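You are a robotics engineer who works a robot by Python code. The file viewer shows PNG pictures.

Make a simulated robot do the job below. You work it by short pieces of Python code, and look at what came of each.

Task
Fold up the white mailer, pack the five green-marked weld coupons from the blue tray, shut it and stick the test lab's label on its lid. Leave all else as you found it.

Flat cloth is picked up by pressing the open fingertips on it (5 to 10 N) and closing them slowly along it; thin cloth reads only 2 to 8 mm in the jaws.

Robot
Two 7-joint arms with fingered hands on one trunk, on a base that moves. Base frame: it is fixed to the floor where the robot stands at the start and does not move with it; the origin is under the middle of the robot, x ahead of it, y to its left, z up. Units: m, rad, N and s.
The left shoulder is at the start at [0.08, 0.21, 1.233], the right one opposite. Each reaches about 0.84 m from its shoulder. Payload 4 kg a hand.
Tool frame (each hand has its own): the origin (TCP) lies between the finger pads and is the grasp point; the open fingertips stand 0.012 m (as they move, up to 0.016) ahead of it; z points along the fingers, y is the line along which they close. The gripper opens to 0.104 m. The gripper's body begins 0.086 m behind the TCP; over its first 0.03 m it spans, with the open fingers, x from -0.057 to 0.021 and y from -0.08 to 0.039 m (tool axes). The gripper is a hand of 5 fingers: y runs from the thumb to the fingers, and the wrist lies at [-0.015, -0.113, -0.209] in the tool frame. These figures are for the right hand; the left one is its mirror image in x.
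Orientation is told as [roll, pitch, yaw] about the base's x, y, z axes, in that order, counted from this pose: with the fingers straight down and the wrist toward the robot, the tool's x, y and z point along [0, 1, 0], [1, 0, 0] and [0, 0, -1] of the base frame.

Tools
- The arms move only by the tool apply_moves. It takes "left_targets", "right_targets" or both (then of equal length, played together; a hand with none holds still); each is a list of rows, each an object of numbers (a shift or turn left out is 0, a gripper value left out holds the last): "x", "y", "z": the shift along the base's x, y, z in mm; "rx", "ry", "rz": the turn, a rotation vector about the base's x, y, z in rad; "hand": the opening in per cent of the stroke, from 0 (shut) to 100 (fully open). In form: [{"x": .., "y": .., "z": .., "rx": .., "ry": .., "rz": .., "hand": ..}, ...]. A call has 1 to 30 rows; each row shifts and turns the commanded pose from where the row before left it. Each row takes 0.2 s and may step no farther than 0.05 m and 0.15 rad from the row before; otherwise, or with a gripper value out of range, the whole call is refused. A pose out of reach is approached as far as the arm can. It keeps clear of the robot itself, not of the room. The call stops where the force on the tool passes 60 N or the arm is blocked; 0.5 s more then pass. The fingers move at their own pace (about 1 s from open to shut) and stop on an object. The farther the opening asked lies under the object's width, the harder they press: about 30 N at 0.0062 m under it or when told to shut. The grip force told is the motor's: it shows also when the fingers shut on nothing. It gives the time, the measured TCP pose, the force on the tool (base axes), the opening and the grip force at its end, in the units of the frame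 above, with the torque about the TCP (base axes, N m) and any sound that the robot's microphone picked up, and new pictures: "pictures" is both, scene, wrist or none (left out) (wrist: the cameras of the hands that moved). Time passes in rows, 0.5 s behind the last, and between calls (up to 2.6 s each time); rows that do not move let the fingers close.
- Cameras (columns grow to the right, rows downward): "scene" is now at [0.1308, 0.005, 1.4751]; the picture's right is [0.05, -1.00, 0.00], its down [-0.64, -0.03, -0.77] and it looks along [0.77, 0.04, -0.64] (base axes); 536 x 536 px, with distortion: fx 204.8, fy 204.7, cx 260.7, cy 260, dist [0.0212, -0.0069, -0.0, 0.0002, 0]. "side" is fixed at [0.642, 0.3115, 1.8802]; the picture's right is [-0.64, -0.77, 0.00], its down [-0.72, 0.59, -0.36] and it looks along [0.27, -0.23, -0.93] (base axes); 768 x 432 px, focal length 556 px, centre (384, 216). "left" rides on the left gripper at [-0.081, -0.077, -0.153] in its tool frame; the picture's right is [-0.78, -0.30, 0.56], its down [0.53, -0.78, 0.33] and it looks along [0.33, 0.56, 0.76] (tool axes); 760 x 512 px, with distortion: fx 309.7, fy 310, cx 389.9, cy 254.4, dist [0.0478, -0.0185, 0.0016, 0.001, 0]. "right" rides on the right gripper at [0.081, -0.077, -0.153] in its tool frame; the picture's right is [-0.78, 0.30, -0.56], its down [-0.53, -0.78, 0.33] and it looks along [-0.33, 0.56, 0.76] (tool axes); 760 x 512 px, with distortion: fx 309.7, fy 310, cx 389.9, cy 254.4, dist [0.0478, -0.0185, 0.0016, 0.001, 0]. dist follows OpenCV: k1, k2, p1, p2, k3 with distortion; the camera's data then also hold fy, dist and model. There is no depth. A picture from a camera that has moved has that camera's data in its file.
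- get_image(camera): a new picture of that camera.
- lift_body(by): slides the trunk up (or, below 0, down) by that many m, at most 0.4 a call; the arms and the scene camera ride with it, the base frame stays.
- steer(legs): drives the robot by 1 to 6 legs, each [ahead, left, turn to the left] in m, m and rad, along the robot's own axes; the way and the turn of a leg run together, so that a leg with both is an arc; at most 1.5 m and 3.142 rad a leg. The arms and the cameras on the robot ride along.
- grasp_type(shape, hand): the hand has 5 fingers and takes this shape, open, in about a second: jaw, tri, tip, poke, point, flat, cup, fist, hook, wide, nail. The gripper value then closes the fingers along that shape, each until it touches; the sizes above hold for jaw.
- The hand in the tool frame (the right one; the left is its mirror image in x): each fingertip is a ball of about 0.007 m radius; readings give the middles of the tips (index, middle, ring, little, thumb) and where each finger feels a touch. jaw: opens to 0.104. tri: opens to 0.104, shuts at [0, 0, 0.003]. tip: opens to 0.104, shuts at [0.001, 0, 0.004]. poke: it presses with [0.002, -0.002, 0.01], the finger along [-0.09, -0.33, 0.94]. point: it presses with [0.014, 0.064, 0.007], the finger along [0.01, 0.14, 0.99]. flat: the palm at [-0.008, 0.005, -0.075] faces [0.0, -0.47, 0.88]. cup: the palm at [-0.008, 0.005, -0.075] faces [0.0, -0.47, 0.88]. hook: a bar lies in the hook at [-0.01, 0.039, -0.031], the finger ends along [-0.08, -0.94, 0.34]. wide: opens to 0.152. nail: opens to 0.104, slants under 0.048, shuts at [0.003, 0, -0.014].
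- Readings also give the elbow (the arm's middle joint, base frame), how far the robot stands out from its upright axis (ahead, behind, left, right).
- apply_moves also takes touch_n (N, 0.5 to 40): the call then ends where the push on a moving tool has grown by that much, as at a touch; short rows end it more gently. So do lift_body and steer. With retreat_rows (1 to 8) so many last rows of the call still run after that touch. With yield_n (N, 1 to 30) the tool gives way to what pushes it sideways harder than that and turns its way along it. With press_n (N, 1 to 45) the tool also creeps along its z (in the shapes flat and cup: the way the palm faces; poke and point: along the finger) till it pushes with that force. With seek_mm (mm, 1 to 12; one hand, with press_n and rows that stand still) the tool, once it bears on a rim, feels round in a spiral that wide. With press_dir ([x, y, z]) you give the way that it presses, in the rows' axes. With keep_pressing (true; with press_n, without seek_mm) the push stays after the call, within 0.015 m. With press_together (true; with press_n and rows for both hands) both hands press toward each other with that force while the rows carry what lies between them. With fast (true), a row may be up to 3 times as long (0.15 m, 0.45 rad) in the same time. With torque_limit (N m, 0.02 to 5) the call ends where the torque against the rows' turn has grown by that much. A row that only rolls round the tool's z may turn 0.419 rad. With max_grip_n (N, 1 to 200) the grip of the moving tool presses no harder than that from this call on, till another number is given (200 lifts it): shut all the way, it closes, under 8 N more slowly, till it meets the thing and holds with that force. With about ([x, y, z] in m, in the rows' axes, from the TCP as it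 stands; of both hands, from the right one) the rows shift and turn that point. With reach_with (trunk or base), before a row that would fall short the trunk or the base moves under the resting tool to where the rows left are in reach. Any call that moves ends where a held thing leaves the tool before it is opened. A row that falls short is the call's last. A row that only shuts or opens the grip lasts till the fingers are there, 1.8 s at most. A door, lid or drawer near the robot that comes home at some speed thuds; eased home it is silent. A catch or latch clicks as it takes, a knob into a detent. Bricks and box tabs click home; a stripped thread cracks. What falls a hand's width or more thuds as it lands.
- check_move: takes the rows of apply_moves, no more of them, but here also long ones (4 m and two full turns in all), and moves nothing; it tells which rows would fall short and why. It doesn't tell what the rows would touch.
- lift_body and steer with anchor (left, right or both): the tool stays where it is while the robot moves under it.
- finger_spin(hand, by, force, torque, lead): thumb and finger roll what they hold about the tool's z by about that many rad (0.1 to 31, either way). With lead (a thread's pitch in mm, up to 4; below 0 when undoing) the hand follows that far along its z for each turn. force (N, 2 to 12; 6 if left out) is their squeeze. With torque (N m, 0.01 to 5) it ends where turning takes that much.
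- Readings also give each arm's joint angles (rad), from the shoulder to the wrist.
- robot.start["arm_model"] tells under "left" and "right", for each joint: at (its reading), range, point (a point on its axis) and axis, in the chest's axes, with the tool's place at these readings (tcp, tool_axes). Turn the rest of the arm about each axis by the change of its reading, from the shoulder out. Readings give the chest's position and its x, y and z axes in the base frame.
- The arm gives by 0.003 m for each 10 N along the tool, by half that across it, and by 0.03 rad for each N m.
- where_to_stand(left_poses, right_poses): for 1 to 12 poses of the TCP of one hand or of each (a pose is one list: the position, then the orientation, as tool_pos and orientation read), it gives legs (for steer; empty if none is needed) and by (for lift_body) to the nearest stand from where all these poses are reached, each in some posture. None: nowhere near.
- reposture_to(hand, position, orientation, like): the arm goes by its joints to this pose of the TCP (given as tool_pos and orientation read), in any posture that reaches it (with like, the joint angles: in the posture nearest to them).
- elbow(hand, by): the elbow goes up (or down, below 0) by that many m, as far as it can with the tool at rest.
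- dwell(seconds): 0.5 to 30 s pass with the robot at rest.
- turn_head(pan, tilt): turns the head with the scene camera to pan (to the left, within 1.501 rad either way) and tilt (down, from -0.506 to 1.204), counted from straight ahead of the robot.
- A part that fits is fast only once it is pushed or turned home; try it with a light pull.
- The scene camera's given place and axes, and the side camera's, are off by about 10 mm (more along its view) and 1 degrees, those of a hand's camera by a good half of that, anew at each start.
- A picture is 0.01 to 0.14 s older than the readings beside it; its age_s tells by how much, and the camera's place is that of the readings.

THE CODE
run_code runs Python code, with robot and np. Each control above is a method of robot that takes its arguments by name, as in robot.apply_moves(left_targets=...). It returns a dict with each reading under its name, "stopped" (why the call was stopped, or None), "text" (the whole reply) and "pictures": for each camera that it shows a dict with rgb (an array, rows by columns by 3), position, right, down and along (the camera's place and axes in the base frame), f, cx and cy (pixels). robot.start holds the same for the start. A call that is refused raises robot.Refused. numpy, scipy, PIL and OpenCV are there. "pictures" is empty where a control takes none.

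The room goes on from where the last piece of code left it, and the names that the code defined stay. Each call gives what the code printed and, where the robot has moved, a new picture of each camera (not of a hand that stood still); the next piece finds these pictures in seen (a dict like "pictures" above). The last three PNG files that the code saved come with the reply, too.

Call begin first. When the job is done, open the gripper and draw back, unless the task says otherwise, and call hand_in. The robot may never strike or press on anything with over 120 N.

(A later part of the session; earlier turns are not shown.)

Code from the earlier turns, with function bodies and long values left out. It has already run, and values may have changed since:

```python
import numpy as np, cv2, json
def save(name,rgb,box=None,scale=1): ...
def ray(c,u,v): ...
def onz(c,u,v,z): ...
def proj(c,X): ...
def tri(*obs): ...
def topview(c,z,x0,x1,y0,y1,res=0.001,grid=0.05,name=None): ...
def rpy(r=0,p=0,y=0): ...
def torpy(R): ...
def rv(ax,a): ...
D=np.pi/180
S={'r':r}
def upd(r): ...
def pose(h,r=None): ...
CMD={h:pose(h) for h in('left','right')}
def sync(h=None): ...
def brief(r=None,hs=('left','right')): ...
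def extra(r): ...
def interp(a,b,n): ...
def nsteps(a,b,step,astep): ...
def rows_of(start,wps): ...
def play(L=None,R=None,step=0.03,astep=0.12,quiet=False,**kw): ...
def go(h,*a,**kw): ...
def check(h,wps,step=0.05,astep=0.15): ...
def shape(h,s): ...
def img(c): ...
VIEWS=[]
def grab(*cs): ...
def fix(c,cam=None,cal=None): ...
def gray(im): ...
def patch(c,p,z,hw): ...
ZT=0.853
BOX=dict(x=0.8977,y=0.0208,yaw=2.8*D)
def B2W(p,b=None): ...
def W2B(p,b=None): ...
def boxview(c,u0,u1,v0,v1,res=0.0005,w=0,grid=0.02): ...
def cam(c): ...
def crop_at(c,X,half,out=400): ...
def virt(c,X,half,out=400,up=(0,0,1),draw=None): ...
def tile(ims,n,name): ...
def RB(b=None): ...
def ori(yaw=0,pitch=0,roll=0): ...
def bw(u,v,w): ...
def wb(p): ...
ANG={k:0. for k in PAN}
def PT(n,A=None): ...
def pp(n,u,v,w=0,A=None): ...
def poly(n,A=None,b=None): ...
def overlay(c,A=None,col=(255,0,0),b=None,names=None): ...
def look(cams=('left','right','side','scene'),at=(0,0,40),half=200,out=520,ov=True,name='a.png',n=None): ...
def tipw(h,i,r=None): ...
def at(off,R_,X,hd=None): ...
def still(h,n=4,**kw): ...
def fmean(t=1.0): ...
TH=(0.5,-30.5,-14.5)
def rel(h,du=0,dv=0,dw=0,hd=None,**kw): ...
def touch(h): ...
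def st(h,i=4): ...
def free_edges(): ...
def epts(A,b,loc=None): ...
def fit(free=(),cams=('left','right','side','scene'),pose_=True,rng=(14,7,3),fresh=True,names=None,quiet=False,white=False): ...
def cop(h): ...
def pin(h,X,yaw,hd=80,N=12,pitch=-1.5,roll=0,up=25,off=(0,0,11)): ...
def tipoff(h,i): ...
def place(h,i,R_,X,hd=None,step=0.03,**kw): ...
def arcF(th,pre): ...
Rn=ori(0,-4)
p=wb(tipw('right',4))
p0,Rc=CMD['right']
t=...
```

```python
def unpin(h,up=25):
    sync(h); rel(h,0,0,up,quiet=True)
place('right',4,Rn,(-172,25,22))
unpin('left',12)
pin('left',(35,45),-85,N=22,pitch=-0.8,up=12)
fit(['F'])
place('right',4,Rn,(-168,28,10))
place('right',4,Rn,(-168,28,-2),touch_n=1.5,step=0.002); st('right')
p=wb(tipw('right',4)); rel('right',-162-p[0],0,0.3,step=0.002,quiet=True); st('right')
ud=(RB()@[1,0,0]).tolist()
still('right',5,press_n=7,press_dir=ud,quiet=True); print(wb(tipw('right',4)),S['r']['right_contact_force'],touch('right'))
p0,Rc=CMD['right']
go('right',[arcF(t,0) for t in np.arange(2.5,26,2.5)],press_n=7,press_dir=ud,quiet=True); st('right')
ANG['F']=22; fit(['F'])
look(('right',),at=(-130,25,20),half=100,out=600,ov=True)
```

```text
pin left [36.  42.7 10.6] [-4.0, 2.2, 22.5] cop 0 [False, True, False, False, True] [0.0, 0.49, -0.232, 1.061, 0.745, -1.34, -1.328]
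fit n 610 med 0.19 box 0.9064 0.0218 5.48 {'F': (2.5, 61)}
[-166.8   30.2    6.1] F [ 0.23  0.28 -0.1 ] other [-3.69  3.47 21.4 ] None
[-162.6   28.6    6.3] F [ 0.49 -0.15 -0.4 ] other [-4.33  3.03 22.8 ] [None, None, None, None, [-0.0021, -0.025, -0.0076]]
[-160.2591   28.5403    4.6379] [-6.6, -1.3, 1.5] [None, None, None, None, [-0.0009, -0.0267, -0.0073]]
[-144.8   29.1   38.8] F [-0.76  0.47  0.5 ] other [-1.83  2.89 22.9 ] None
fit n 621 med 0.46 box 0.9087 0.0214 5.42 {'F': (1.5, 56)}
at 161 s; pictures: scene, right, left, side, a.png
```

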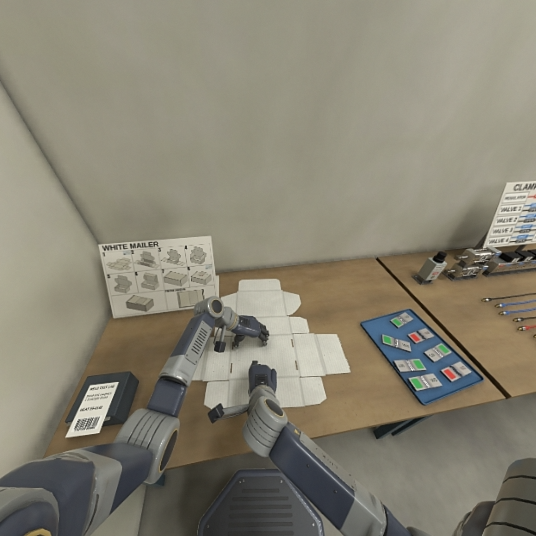

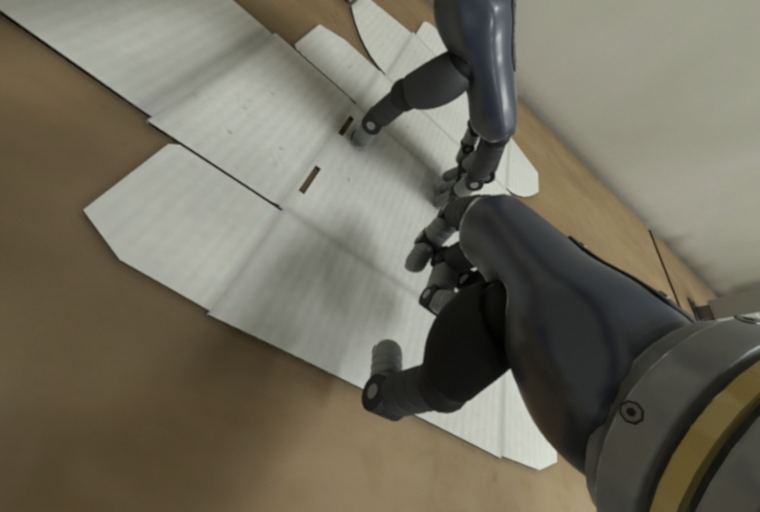

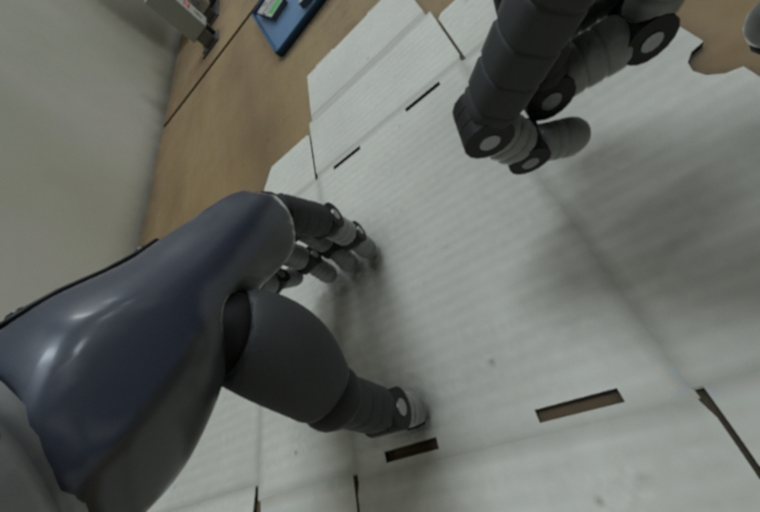

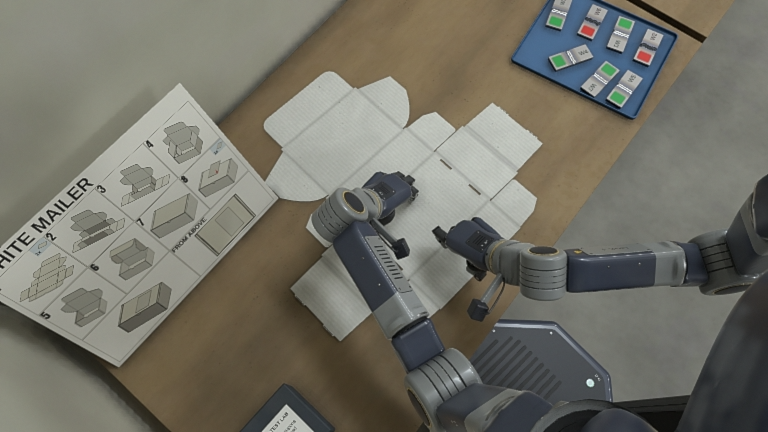

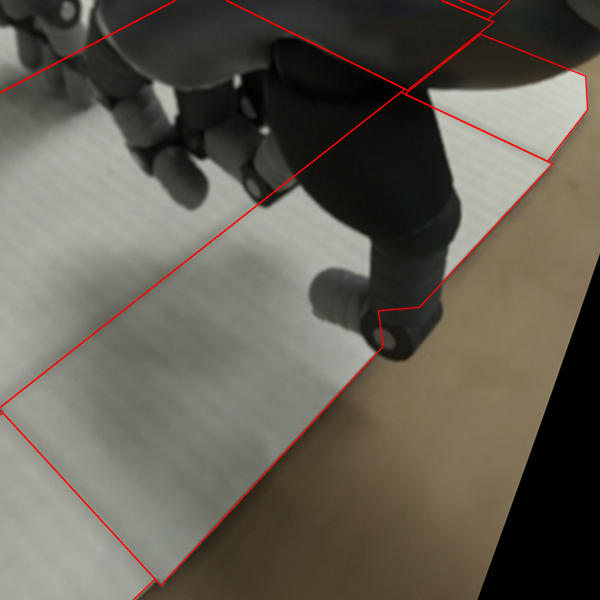

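```python
place('right',4,Rn,(-185,28,45))
shape('right','tip'); go('right',[(*CMD['right'],60)]*2,quiet=True); print(tipoff('right',4),tipoff('right',0))
Rn=ori(0,-10)
place('right',4,Rn,(-172,28,14))
place('right',4,Rn,(-172,28,-2),touch_n=1.5,step=0.002); st('right')
p=wb(tipw('right',4)); rel('right',-166-p[0],0,0.3,step=0.002,quiet=True); st('right')
still('right',6,press_n=5,press_dir=ud,quiet=True); st('right')
fit(['F'])
look(('right',),at=(-150,25,10),half=40,out=600,ov=False)
```

```text
[  0.1 -39.1   3.1] [ 0.1 37.7  4.3]
[-173.4   29.     5.5] F [ 0.44 -0.64  0.2 ] other [-1.33  0.83 21.8 ] None
[-166.4   28.4    6.1] F [0.64 0.44 0.3 ] other [-1.57  1.45 21.9 ] None
[-156.9   28.7    8.4] F [-1.    0.09  1.2 ] other [-0.93  1.8  20.8 ] [None, None, None, None, [-0.0008, -0.0396, 0.0098]]
fit n 633 med 0.38 box 0.9084 0.0214 5.43 {'F': (1.5, 62)}
at 172 s; pictures: scene, right, side, a.png
```

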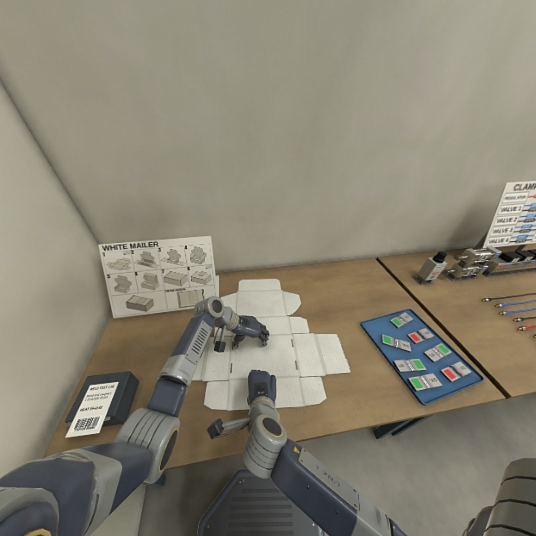

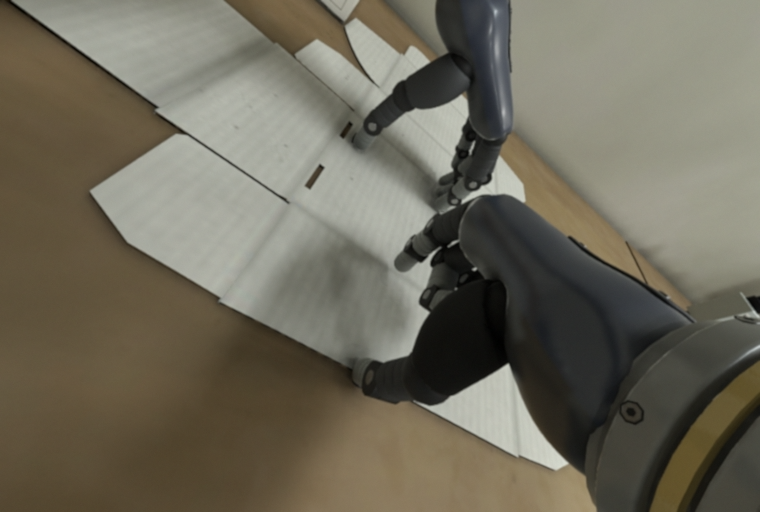

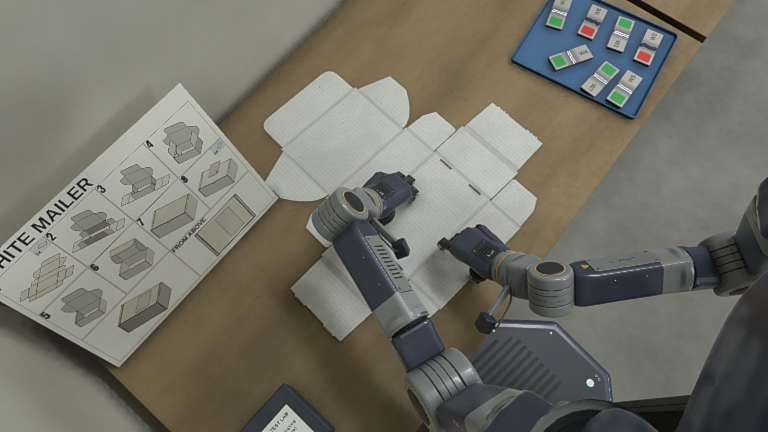

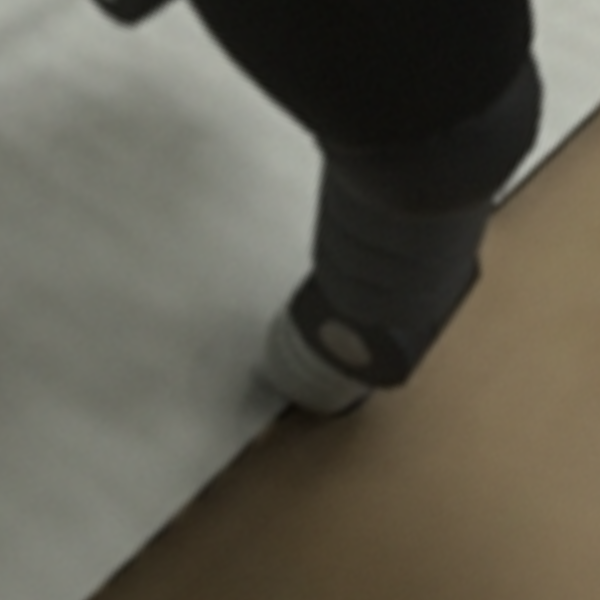

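```python
sync(); rel('right',-20,0,60,quiet=True)
go('right',(np.array([0.80,-0.25,1.02]),rpy(0,-0.1,0.2)),quiet=True)
sc=fix(VIEWS[3])
# bench edge from side picture
im=sc['rgb'].astype(float); pts=[]
for v in range(60,425,20):
    row=im[v]; wood=(row[:,0]>1.25*row[:,2]); u=np.where(wood[380:740])[0].max()+380
    pts.append(onz(sc,u+0.5,v,0.851))
pts=np.array(pts); k=np.polyfit(pts[:,1],pts[:,0],1); print(k,np.degrees(np.arctan(-k[0])),np.round((np.polyval(k,pts[:,1])-pts[:,0])*1000,1))
topview(sc,0.852,0.55,1.4,-0.75,0.65,name='a.png');
```

```text
[-0.1773  0.6463] 10.05565365108306 [-44.3 -42.5 -40.9 -39.2 -37.6 -34.5 -33.1 -31.6 -30.2 -28.8 -26.  185.4 -23.5 314.2 -19.7 -18.6 -17.4 -16.4 -15.3]
at 175 s; pictures: scene, right, side, a.png
```

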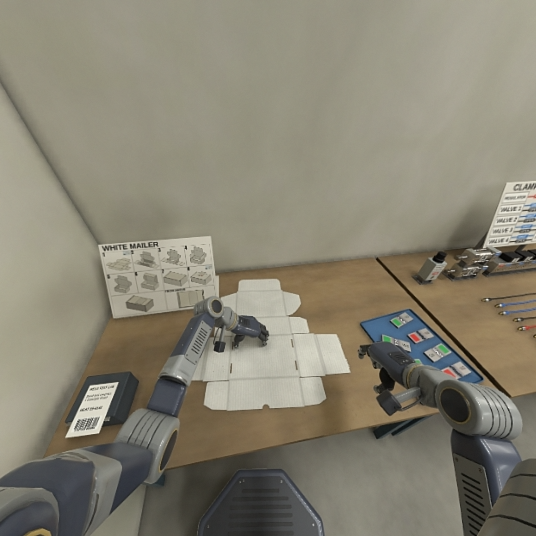

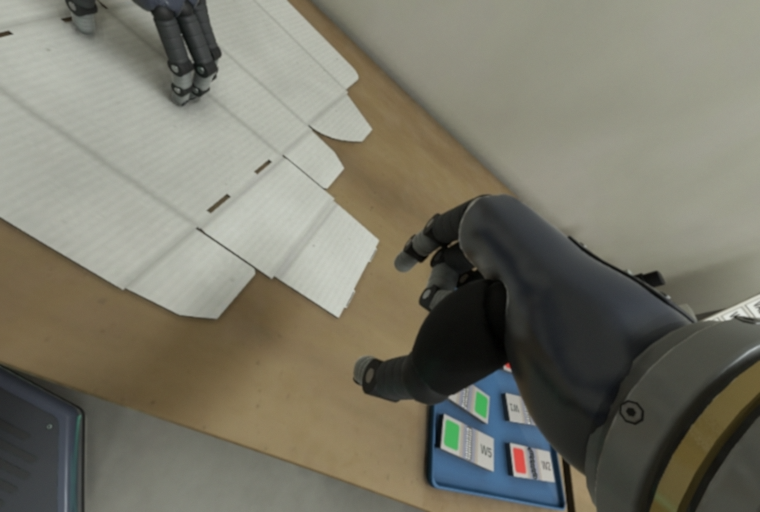

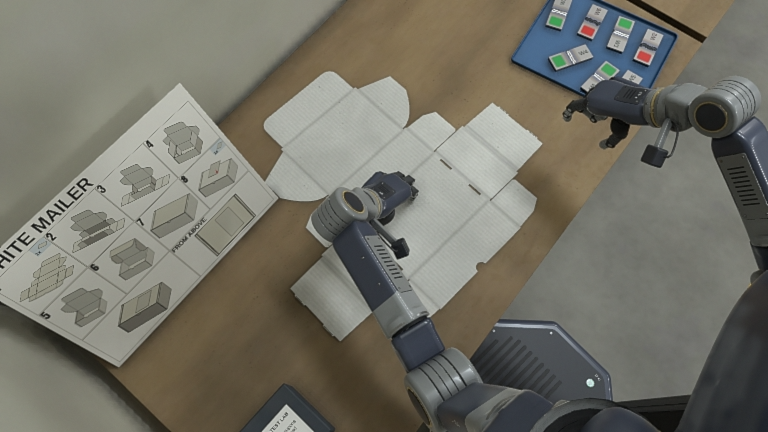

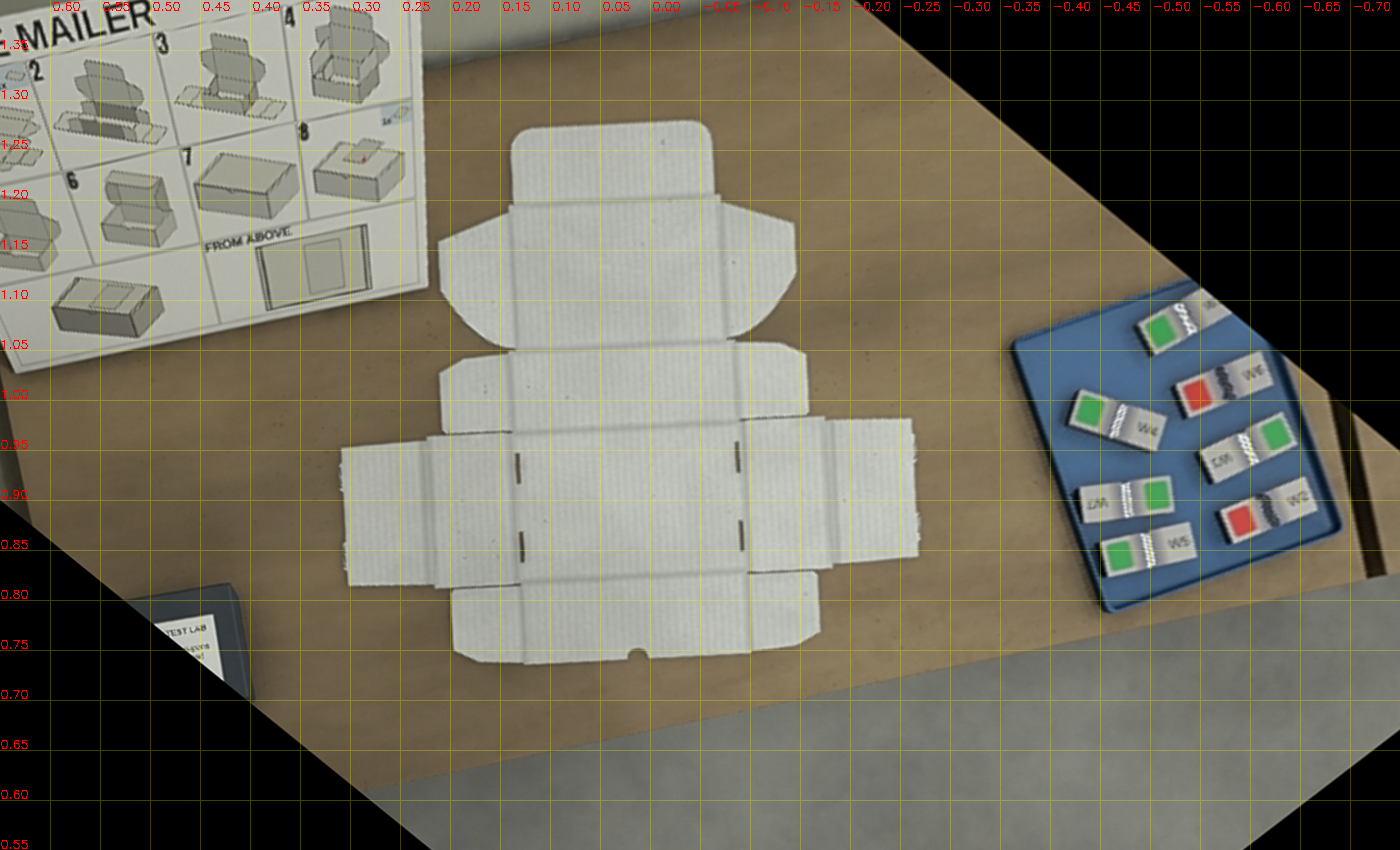

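```python
good=np.abs(np.polyval(k,pts[:,1])-pts[:,0])<0.1; KE=np.polyfit(pts[good,1],pts[good,0],1); BY=np.arctan(-KE[0]); print(KE,BY/D)
def edge_u(v=0):
    a=wb([np.polyval(KE,0.3),0.3,ZT]); b=wb([np.polyval(KE,-0.3),-0.3,ZT]); return a[0]+(b[0]-a[0])*(v-a[1])/(b[1]-a[1])
def drag(h,boxes,N=10,step=0.008):
    sync(h); p,R_=CMD[h]; pl=W2B(p); Rl=RB().T@R_
    go(h,[(B2W(pl,b),RB(b)@Rl) for b in boxes],press_n=N,keep_pressing=True,step=step,astep=0.03)
    BOX.update(boxes[-1])
drag('left',[dict(x=0.85,y=0.005,yaw=BOX['yaw'])])
fit([],rng=(25,12,6,3))
drag('left',[dict(x=0.778,y=0.0,yaw=BY)])
fit([],rng=(25,12,6,3)); print(edge_u(-100),edge_u(100))
```

```text
[-0.2095  0.6698] 11.833966029788767
L p [0.8816 0.0516 0.8634] o [  0.5  -0.7 -79.2] F [4.2, 0.9, 10.0] w 0.0825 g 0.0
  | left_still pressing with: 10
  | left_touch: [-, [0.0085, 0.0505, 0.0123], -, -, [-0.0055, -0.0543, 0.0109]]
  | left joints allow a turn about the tool's z of: [2.269, -4.014]
fit n 112 med 0.73 box 0.841 0.0165 1.69 {}
L p [0.812  0.042  0.8638] o [  0.4  -0.7 -69.4] F [4.0, 0.7, 10.2] w 0.0821 g 0.0
  | left_still pressing with: 10
  | left_touch: [-, [0.0093, 0.0491, 0.0121], -, -, [-0.0042, -0.0548, 0.01]]
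  | left joints allow a turn about the tool's z of: [2.793, -2.618]
fit n 100 med 0.56 box 0.7801 0.0078 6.95 {}
-101.4038175317784 -118.49240410560708
at 180 s; pictures: scene, left, side
```

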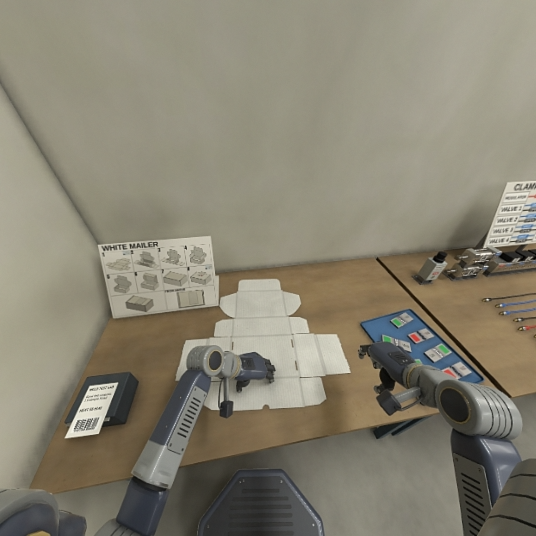

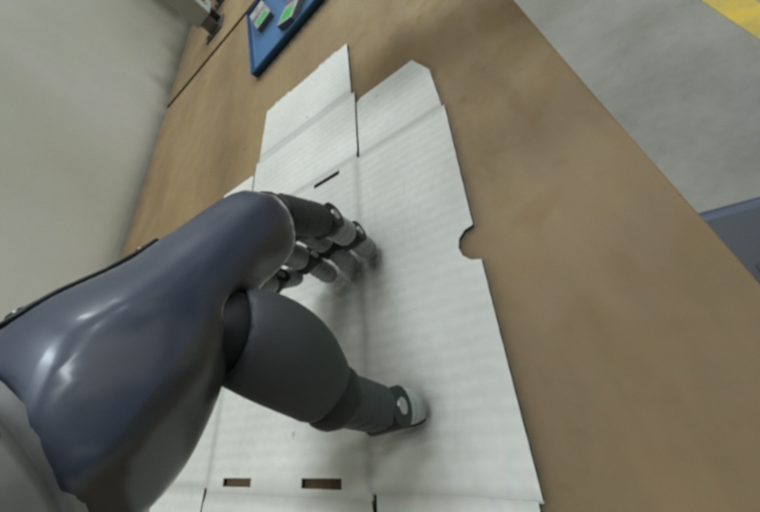

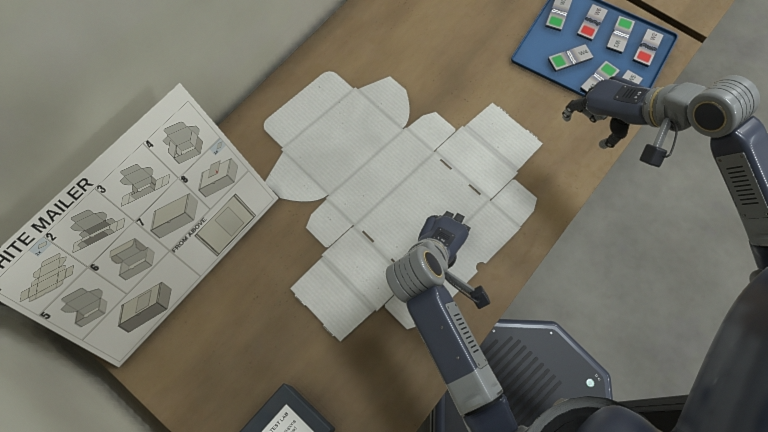

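```python
BOX.update(x=0.9084,y=0.0214,yaw=5.43*D)
unpin('left',70)
shape('left','nail'); shape('right','nail'); sync()
IX=(1,30.5,-14.2); Rn=ori(0,5)
play(L=at(IX,Rn,(88,245,40),45),R=at(IX,Rn,(88,-245,40),45),quiet=True); play(L=[CMD['left']]*3,R=[CMD['right']]*3,quiet=True)
fit(['oL','iL','oR','iR','F'])
for h,s in(('left',1),('right',-1)):
    place(h,0,Rn,(84,245*s,12)); place(h,0,Rn,(84,245*s,-2),touch_n=1.5,step=0.002); st(h,0)
look(('left','right'),at=(70,245,10),half=50,out=500,name='a.png'); look(('right',),at=(70,-245,10),half=50,out=500,name='b.png')
```

```text
fit n 626 med 0.08 box 0.9084 0.0211 5.46 {'oL': (0.2, 10), 'iL': (-0.2, 71), 'oR': (0.6, 14), 'iR': (0.6, 75), 'F': (-2.5, 56)}
[ 85.1 246.1   5.7] F [-2.   -0.91  0.9 ] other [ 1.17 -0.41 -1.3 ] [[-0.0053, 0.0268, -0.0061], None, None, None, None]
[  86.  -245.4    4. ] F [1.02 0.2  0.4 ] other [-0.54 -0.35  0.6 ] None
at 193 s; pictures: scene, right, left, side, a.png, b.png
```

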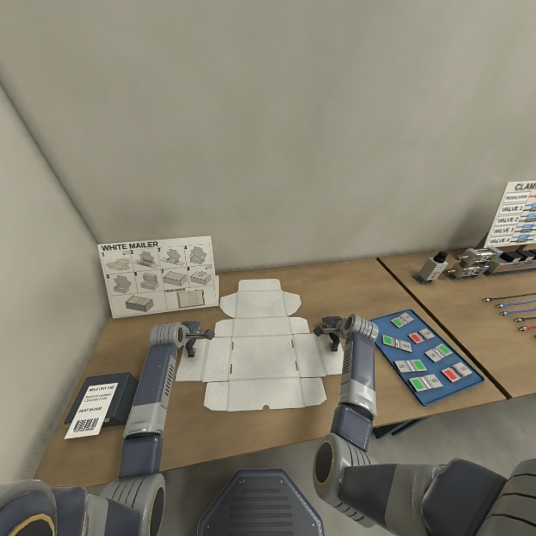

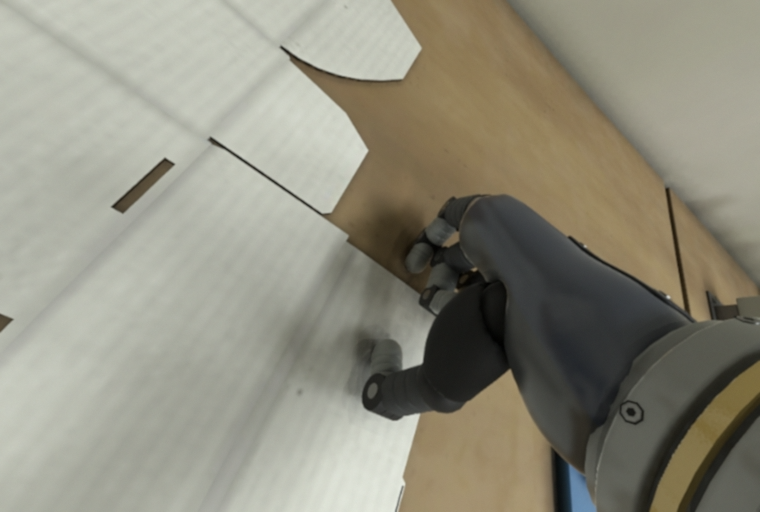

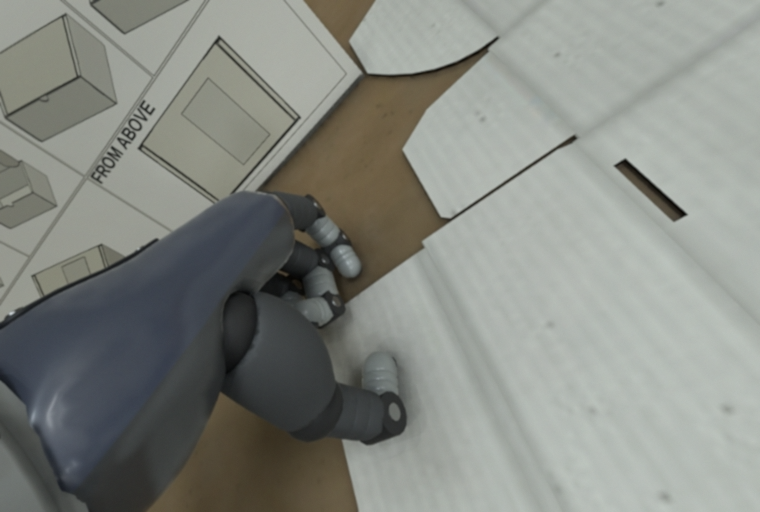

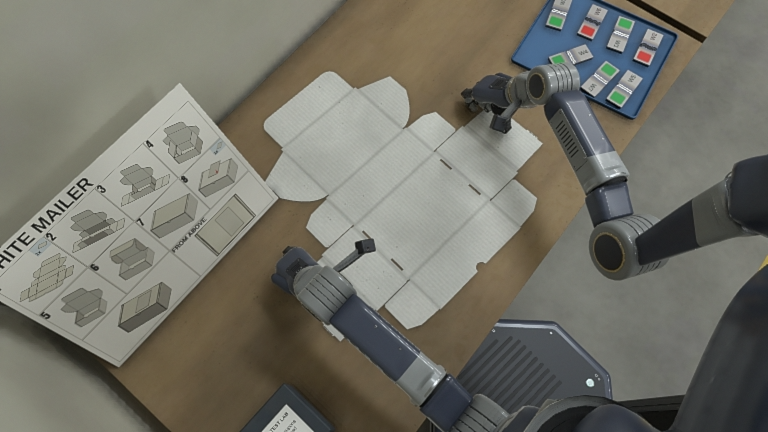

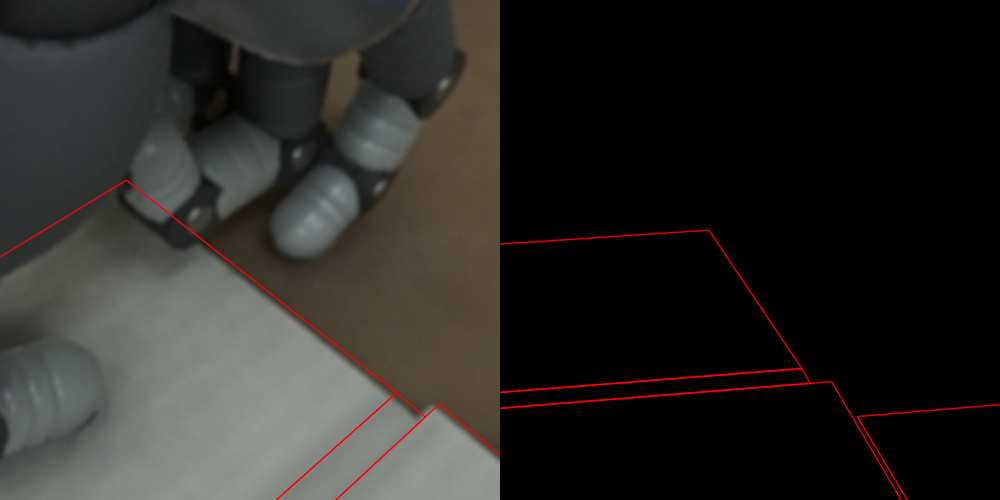

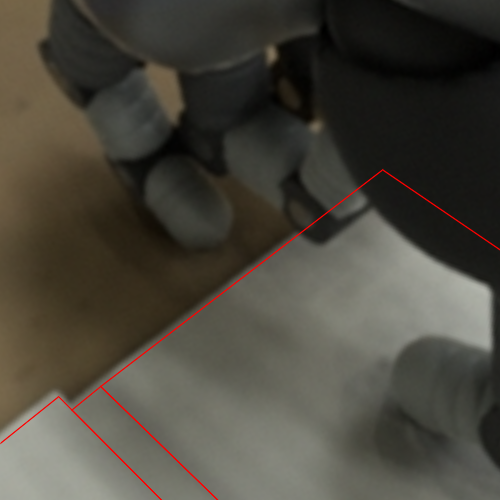

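```python
ANG.update(F=1.5,oL=0,iL=0,oR=0,iR=0)
sync()
loc={h:(W2B(CMD[h][0])+[(75.5-wb(tipw(h,0))[0])/1000,0,0],RB().T@CMD[h][1]) for h in('left','right')}
def both_at(b): return {h[0].upper():(B2W(loc[h][0],b),RB(b)@loc[h][1]) for h in loc}
b1=dict(x=BOX['x']-0.05,y=BOX['y']-0.005,yaw=BOX['yaw'])
play(**both_at(b1),press_n=2,step=0.005); BOX.update(b1); fit([],rng=(25,12,6,3))
```

```text
L p [0.8796 0.2639 0.8466] o [-0.2  5.   5.7] F [-0.1, -1.1, 1.2] w 0.0463 g 0.0
R p [ 0.9236 -0.2238  0.8459] o [-0.2  5.   5.4] F [0.2, 0.1, 1.2] w 0.0467 g 0.0
  | left_touch: [[-0.0045, 0.0273, -0.0072], -, -, -, -]
  | right_touch: [[0.0036, 0.0273, -0.0067], -, -, -, -]
  | left joints allow a turn about the tool's z of: [3.142, -2.967]
  | right joints allow a turn about the tool's z of: [3.142, -2.793]
fit n 579 med 0.2 box 0.8573 0.0164 5.18 {}
at 196 s; pictures: scene, right, left, side
```

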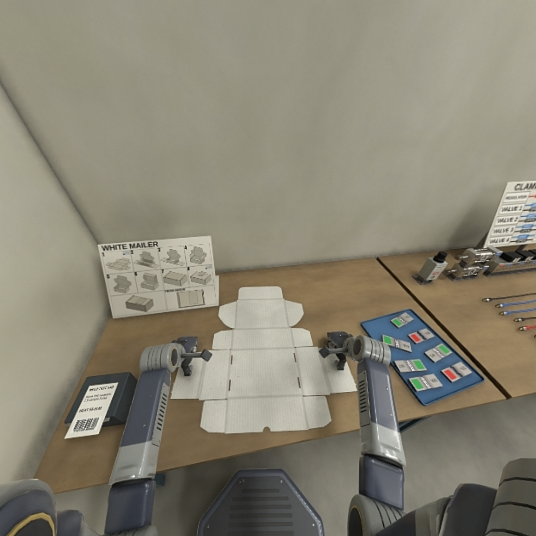

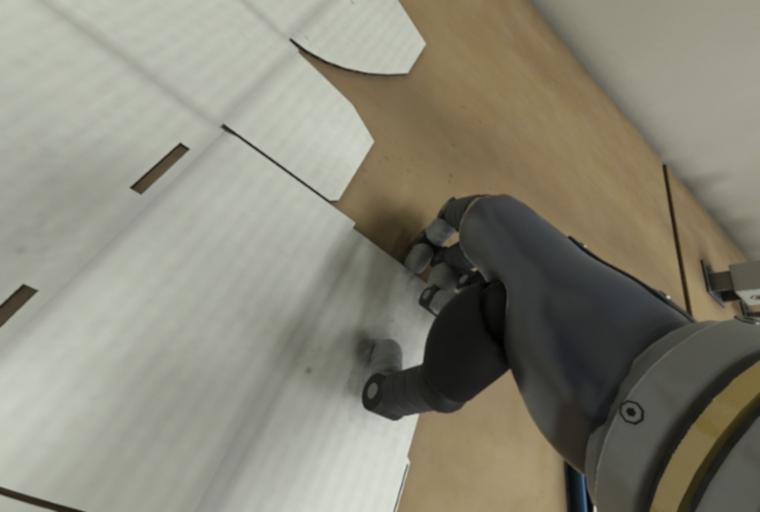

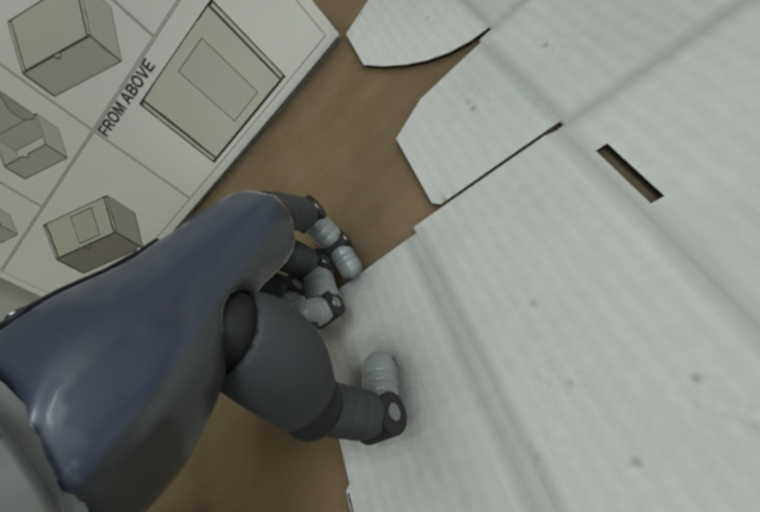

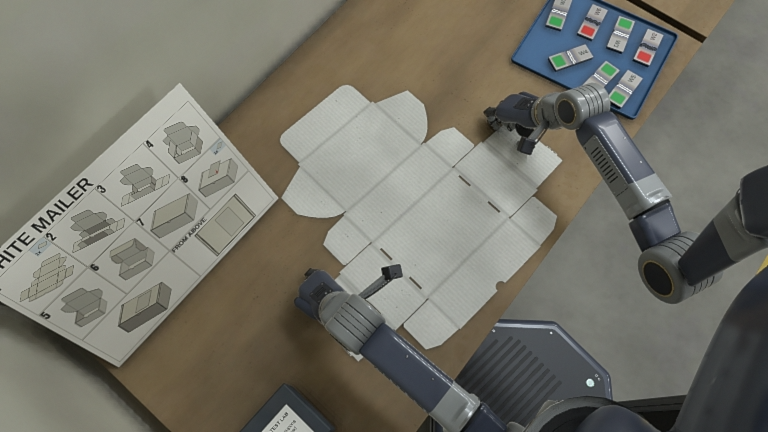

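```python
b1=dict(x=0.83,y=0.008,yaw=BOX['yaw']); b2=dict(x=0.775,y=-0.005,yaw=BY)
t1,t2=both_at(b1),both_at(b2)
for h in('left','right'): check(h,[t1[h[0].upper()],t2[h[0].upper()]])
play(L=[t1['L'],t2['L']],R=[t1['R'],t2['R']],press_n=2,step=0.005,astep=0.02); BOX.update(b2); fit([],rng=(25,12,6,3)); print(edge_u(-100),edge_u(100))
sync()
play(L=[(CMD['left'][0]+[0.004,0,0.004],CMD['left'][1]),(CMD['left'][0]+[0.06,0,0.13],CMD['left'][1])],R=[(CMD['right'][0]+[0.004,0,0.004],CMD['right'][1]),(CMD['right'][0]+[0.02,0,0.13],CMD['right'][1])],quiet=True)
def drive_to(x,y,th):
    X,Y,T=S['r']['robot x, y, heading']; d=rv([0,0,1],-(T+th)/2)@[x-X,y-Y,0]
    r=upd(robot.steer(legs=[[float(d[0]),float(d[1]),float(th-T)]])); sync(); print('base',r['robot x, y, heading'],r['stopped'])
t=bw(-440,0,0); drive_to(t[0],t[1],BY)
upd(robot.turn_head(pan=0,tilt=0.95));
```

```text
left every row is in reach
left fingertips at the last pose, as now bent (base frame): [[0.798, 0.247, 0.858], [0.766, 0.25, 0.894], [0.76, 0.266, 0.902], [0.757, 0.276, 0.909], [0.739, 0.234, 0.863]]
right every row is in reach
right fingertips at the last pose, as now bent (base frame): [[0.897, -0.231, 0.858], [0.869, -0.247, 0.894], [0.87, -0.263, 0.902], [0.872, -0.274, 0.909], [0.838, -0.244, 0.864]]
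L p [0.7672 0.2416 0.8462] o [-0.1  4.8 11.9] F [0.3, 0.2, 0.2] w 0.0467 g 0.1
R p [ 0.8674 -0.2378  0.8468] o [-0.2  5.  11.7] F [1.3, 0.1, 1.4] w 0.0467 g 0.2
  | left_touch: [[-0.0022, 0.0266, -0.0081], -, -, -, -]
  | right_touch: [[0.0035, 0.0277, -0.0066], -, -, -, -]
  | left joints allow a turn about the tool's z of: [1.92, -1.571]
  | right joints allow a turn about the tool's z of: [3.665, -2.269]
fit n 480 med 0.36 box 0.7745 -0.0054 11.81 {}
-101.32908244165303 -101.42982891566223
base [0.3455, -0.0932, 0.204] None
at 206 s; pictures: scene, right, left, side
```

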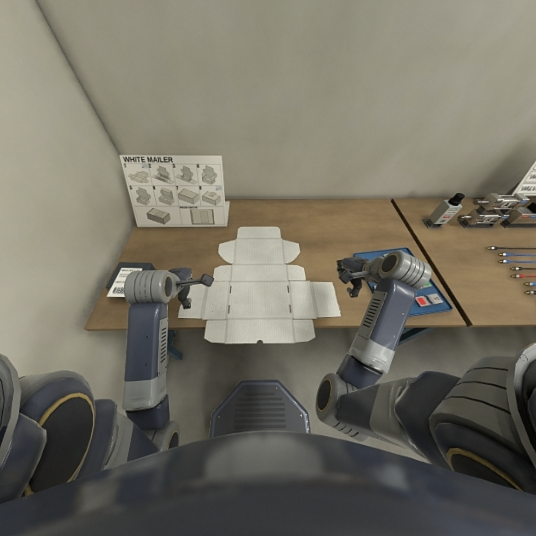

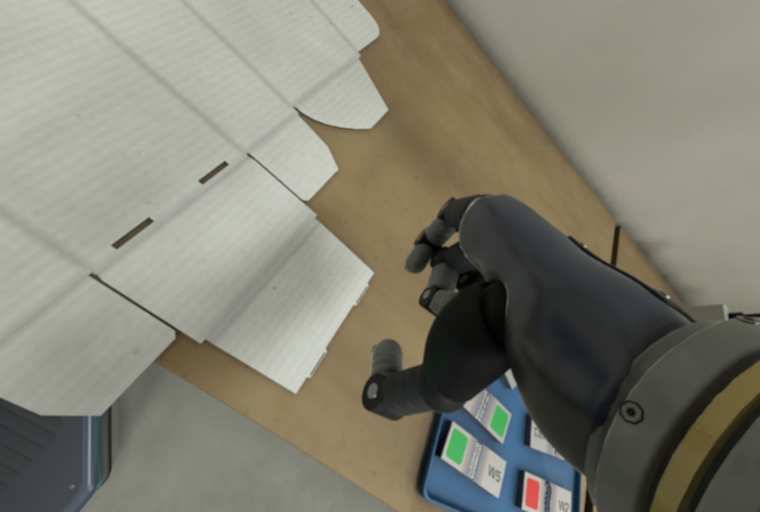

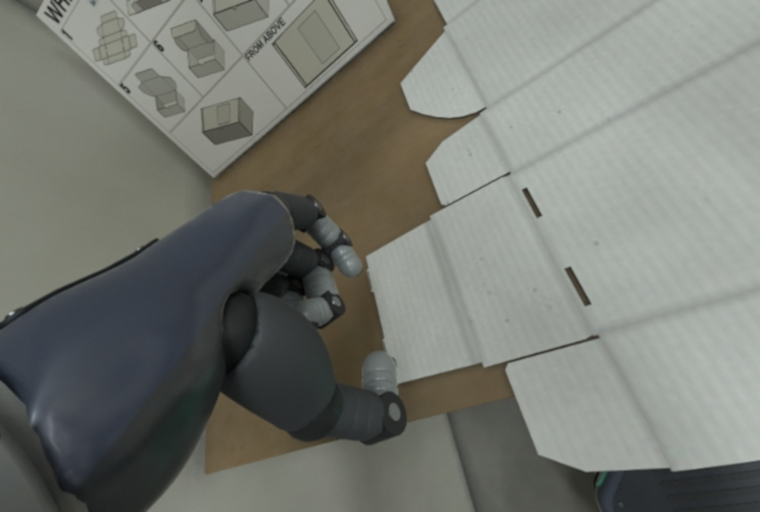

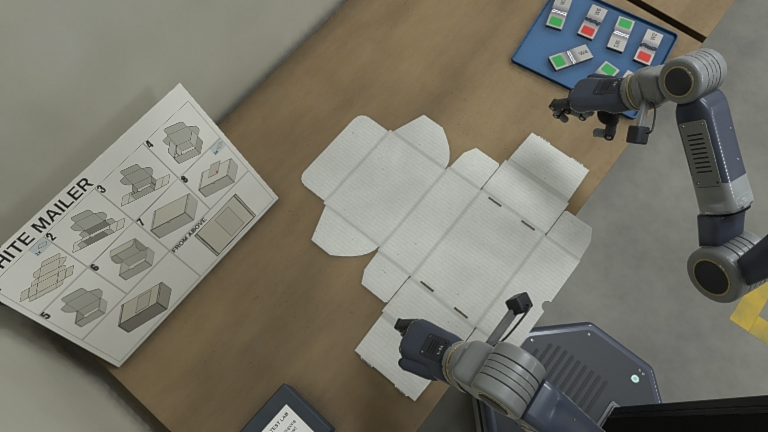

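```python
shape('left','jaw'); sync()
go('left',at((0,0,11),ori(-85,0),(20,55,90),80),quiet=True)
pin('left',(20,55),-85,N=18,pitch=-0.8)
fit(['F'])
Rf=ori(0,-30)
go('right',[at(TH,Rf,(-185,-100,90),45),at(TH,Rf,(-180,-60,-14),45)],quiet=True)
place('right',4,Rf,(-143,-60,-14),step=0.01); st('right')
def fF(th,r=68,v=-60,off=-9): return pp('F',-74.5-r,v,off,{'F':th})
def meanF(h,t=1.5): return fmean(t)[h]
for a,b in((0,10),(10,20),(20,30),(30,45)):
    go('right',[at(TH,Rf,fF(t)) for t in np.linspace(a,b,4)[1:]],quiet=True,step=0.01)
    f=meanF('right'); n=np.array([np.sin(b*D),0,np.cos(b*D)]); print(b,f,'tang',round(-f@n,2),touch('right'))
ANG['F']=45; fit(['F','eFL','eFR'],white=True)
look(('left','right','side','scene'),at=(-100,0,20),half=200)
```

```text
pin left [21.3 53.7  9.9] [-3.6, -0.9, 18.0] cop -18 [False, True, False, False, True] [0.054, 0.372, -0.222, 1.223, 0.723, -1.435, -1.367]
fit n 564 med 0.31 box 0.7741 -0.0048 11.87 {'F': (-1.3, 7)}
[-141.6  -60.   -12.2] F [ 0.35 -0.28  0.4 ] other [-0.4  -0.94 17.2 ] None
10 [ 0.53 -0.42 -3.7 ] tang 3.55 [None, None, None, None, [0.001, -0.0267, -0.0193]]
20 [-0.87 -0.23 -3.9 ] tang 3.96 [None, None, None, None, [0.0007, -0.0264, -0.0179]]
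30 [ 0.75  0.15 -3.7 ] tang 2.83 [None, None, None, None, [0.0008, -0.0269, -0.0182]]
45 [-1.28 -0.24 -4.2 ] tang 3.87 [None, None, None, None, [0.0011, -0.0254, -0.0158]]
fit n 808 med 0.46 box 0.7742 -0.0052 11.79 {'F': (45.3, 39), 'eFL': (-1.1, 34), 'eFR': (1.3, 54)}
at 232 s; pictures: scene, right, left, side, a.png
```

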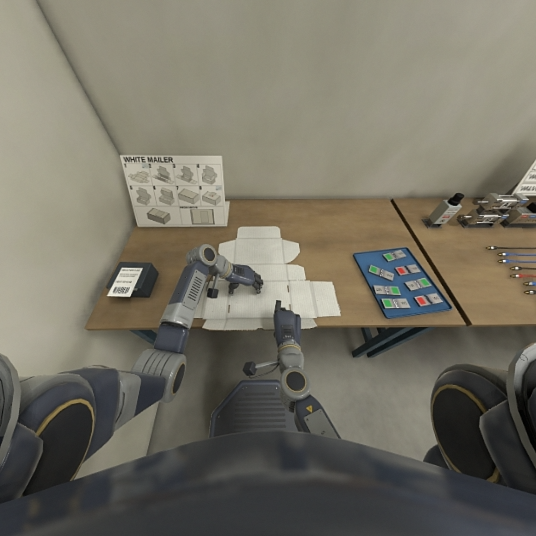

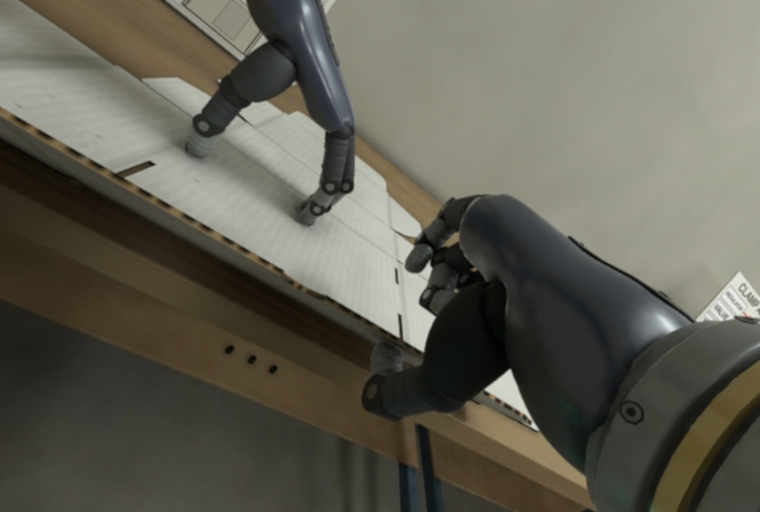

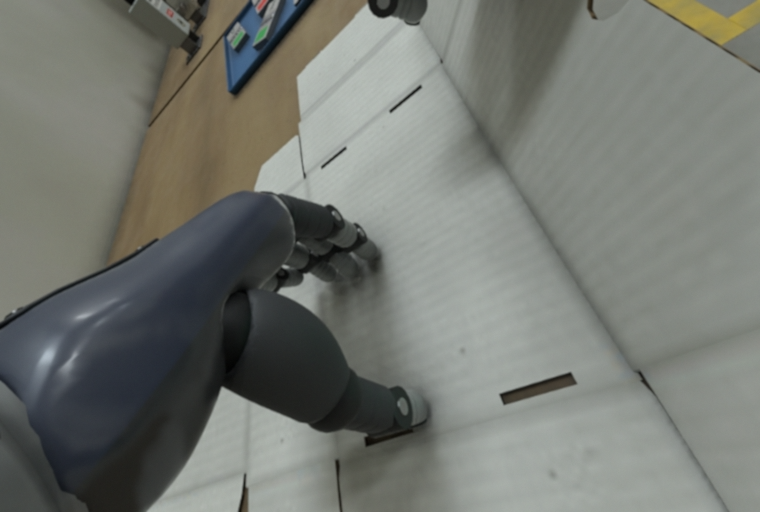

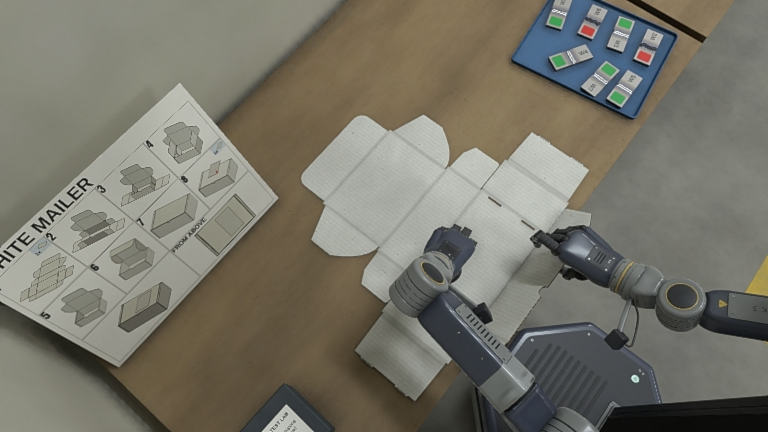

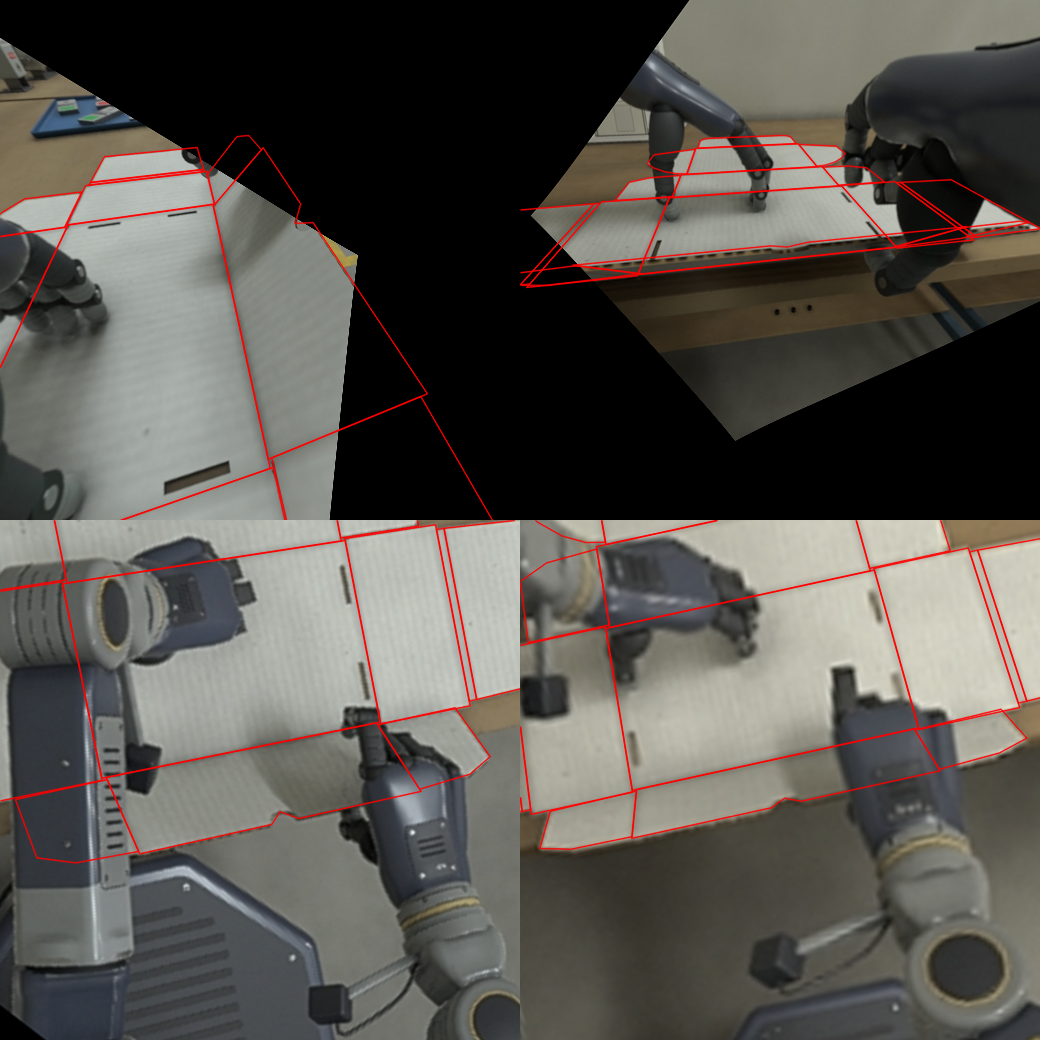

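```python
go('right',[at(TH,Rf,fF(t)) for t in (35,25,15,5)],quiet=True,step=0.01); print(meanF('right',1),touch('right'))
ANG['F']=33; fit(['F'],rng=(20,10,5,3))
go('right',[at(TH,ori(0,-30+max(0,t-45)*0.45),fF(t)) for t in np.arange(15,91,7.5)],quiet=True,step=0.012); f=meanF('right'); print(f)
ANG['F']=90; fit(['F'],white=True)
go('right',[at(TH,ori(0,-10),fF(t)) for t in (80,70,60,55)],quiet=True,step=0.01); print(meanF('right',1),touch('right'))
ANG['F']=76; fit(['F'],rng=(20,10,5,3),white=True)
robot.dwell(seconds=8); fit(['F'],white=True)
look(('left','right','side','scene'),at=(-70,0,20),half=200)
```

```text
[-0.96 -0.21 -0.5 ] None
fit n 554 med 0.44 box 0.7739 -0.005 11.76 {'F': (22.9, 24)}
[-2.29  0.78 -0.8 ]
fit n 734 med 0.44 box 0.7756 -0.0059 12.47 {'F': (86.7, 55)}
[ 0.28  0.35 -0.2 ] None
fit n 725 med 0.47 box 0.776 -0.0053 12.36 {'F': (69.2, 27)}
fit n 725 med 0.42 box 0.776 -0.0052 12.35 {'F': (69.2, 26)}
at 250 s; pictures: scene, right, side, a.png
```

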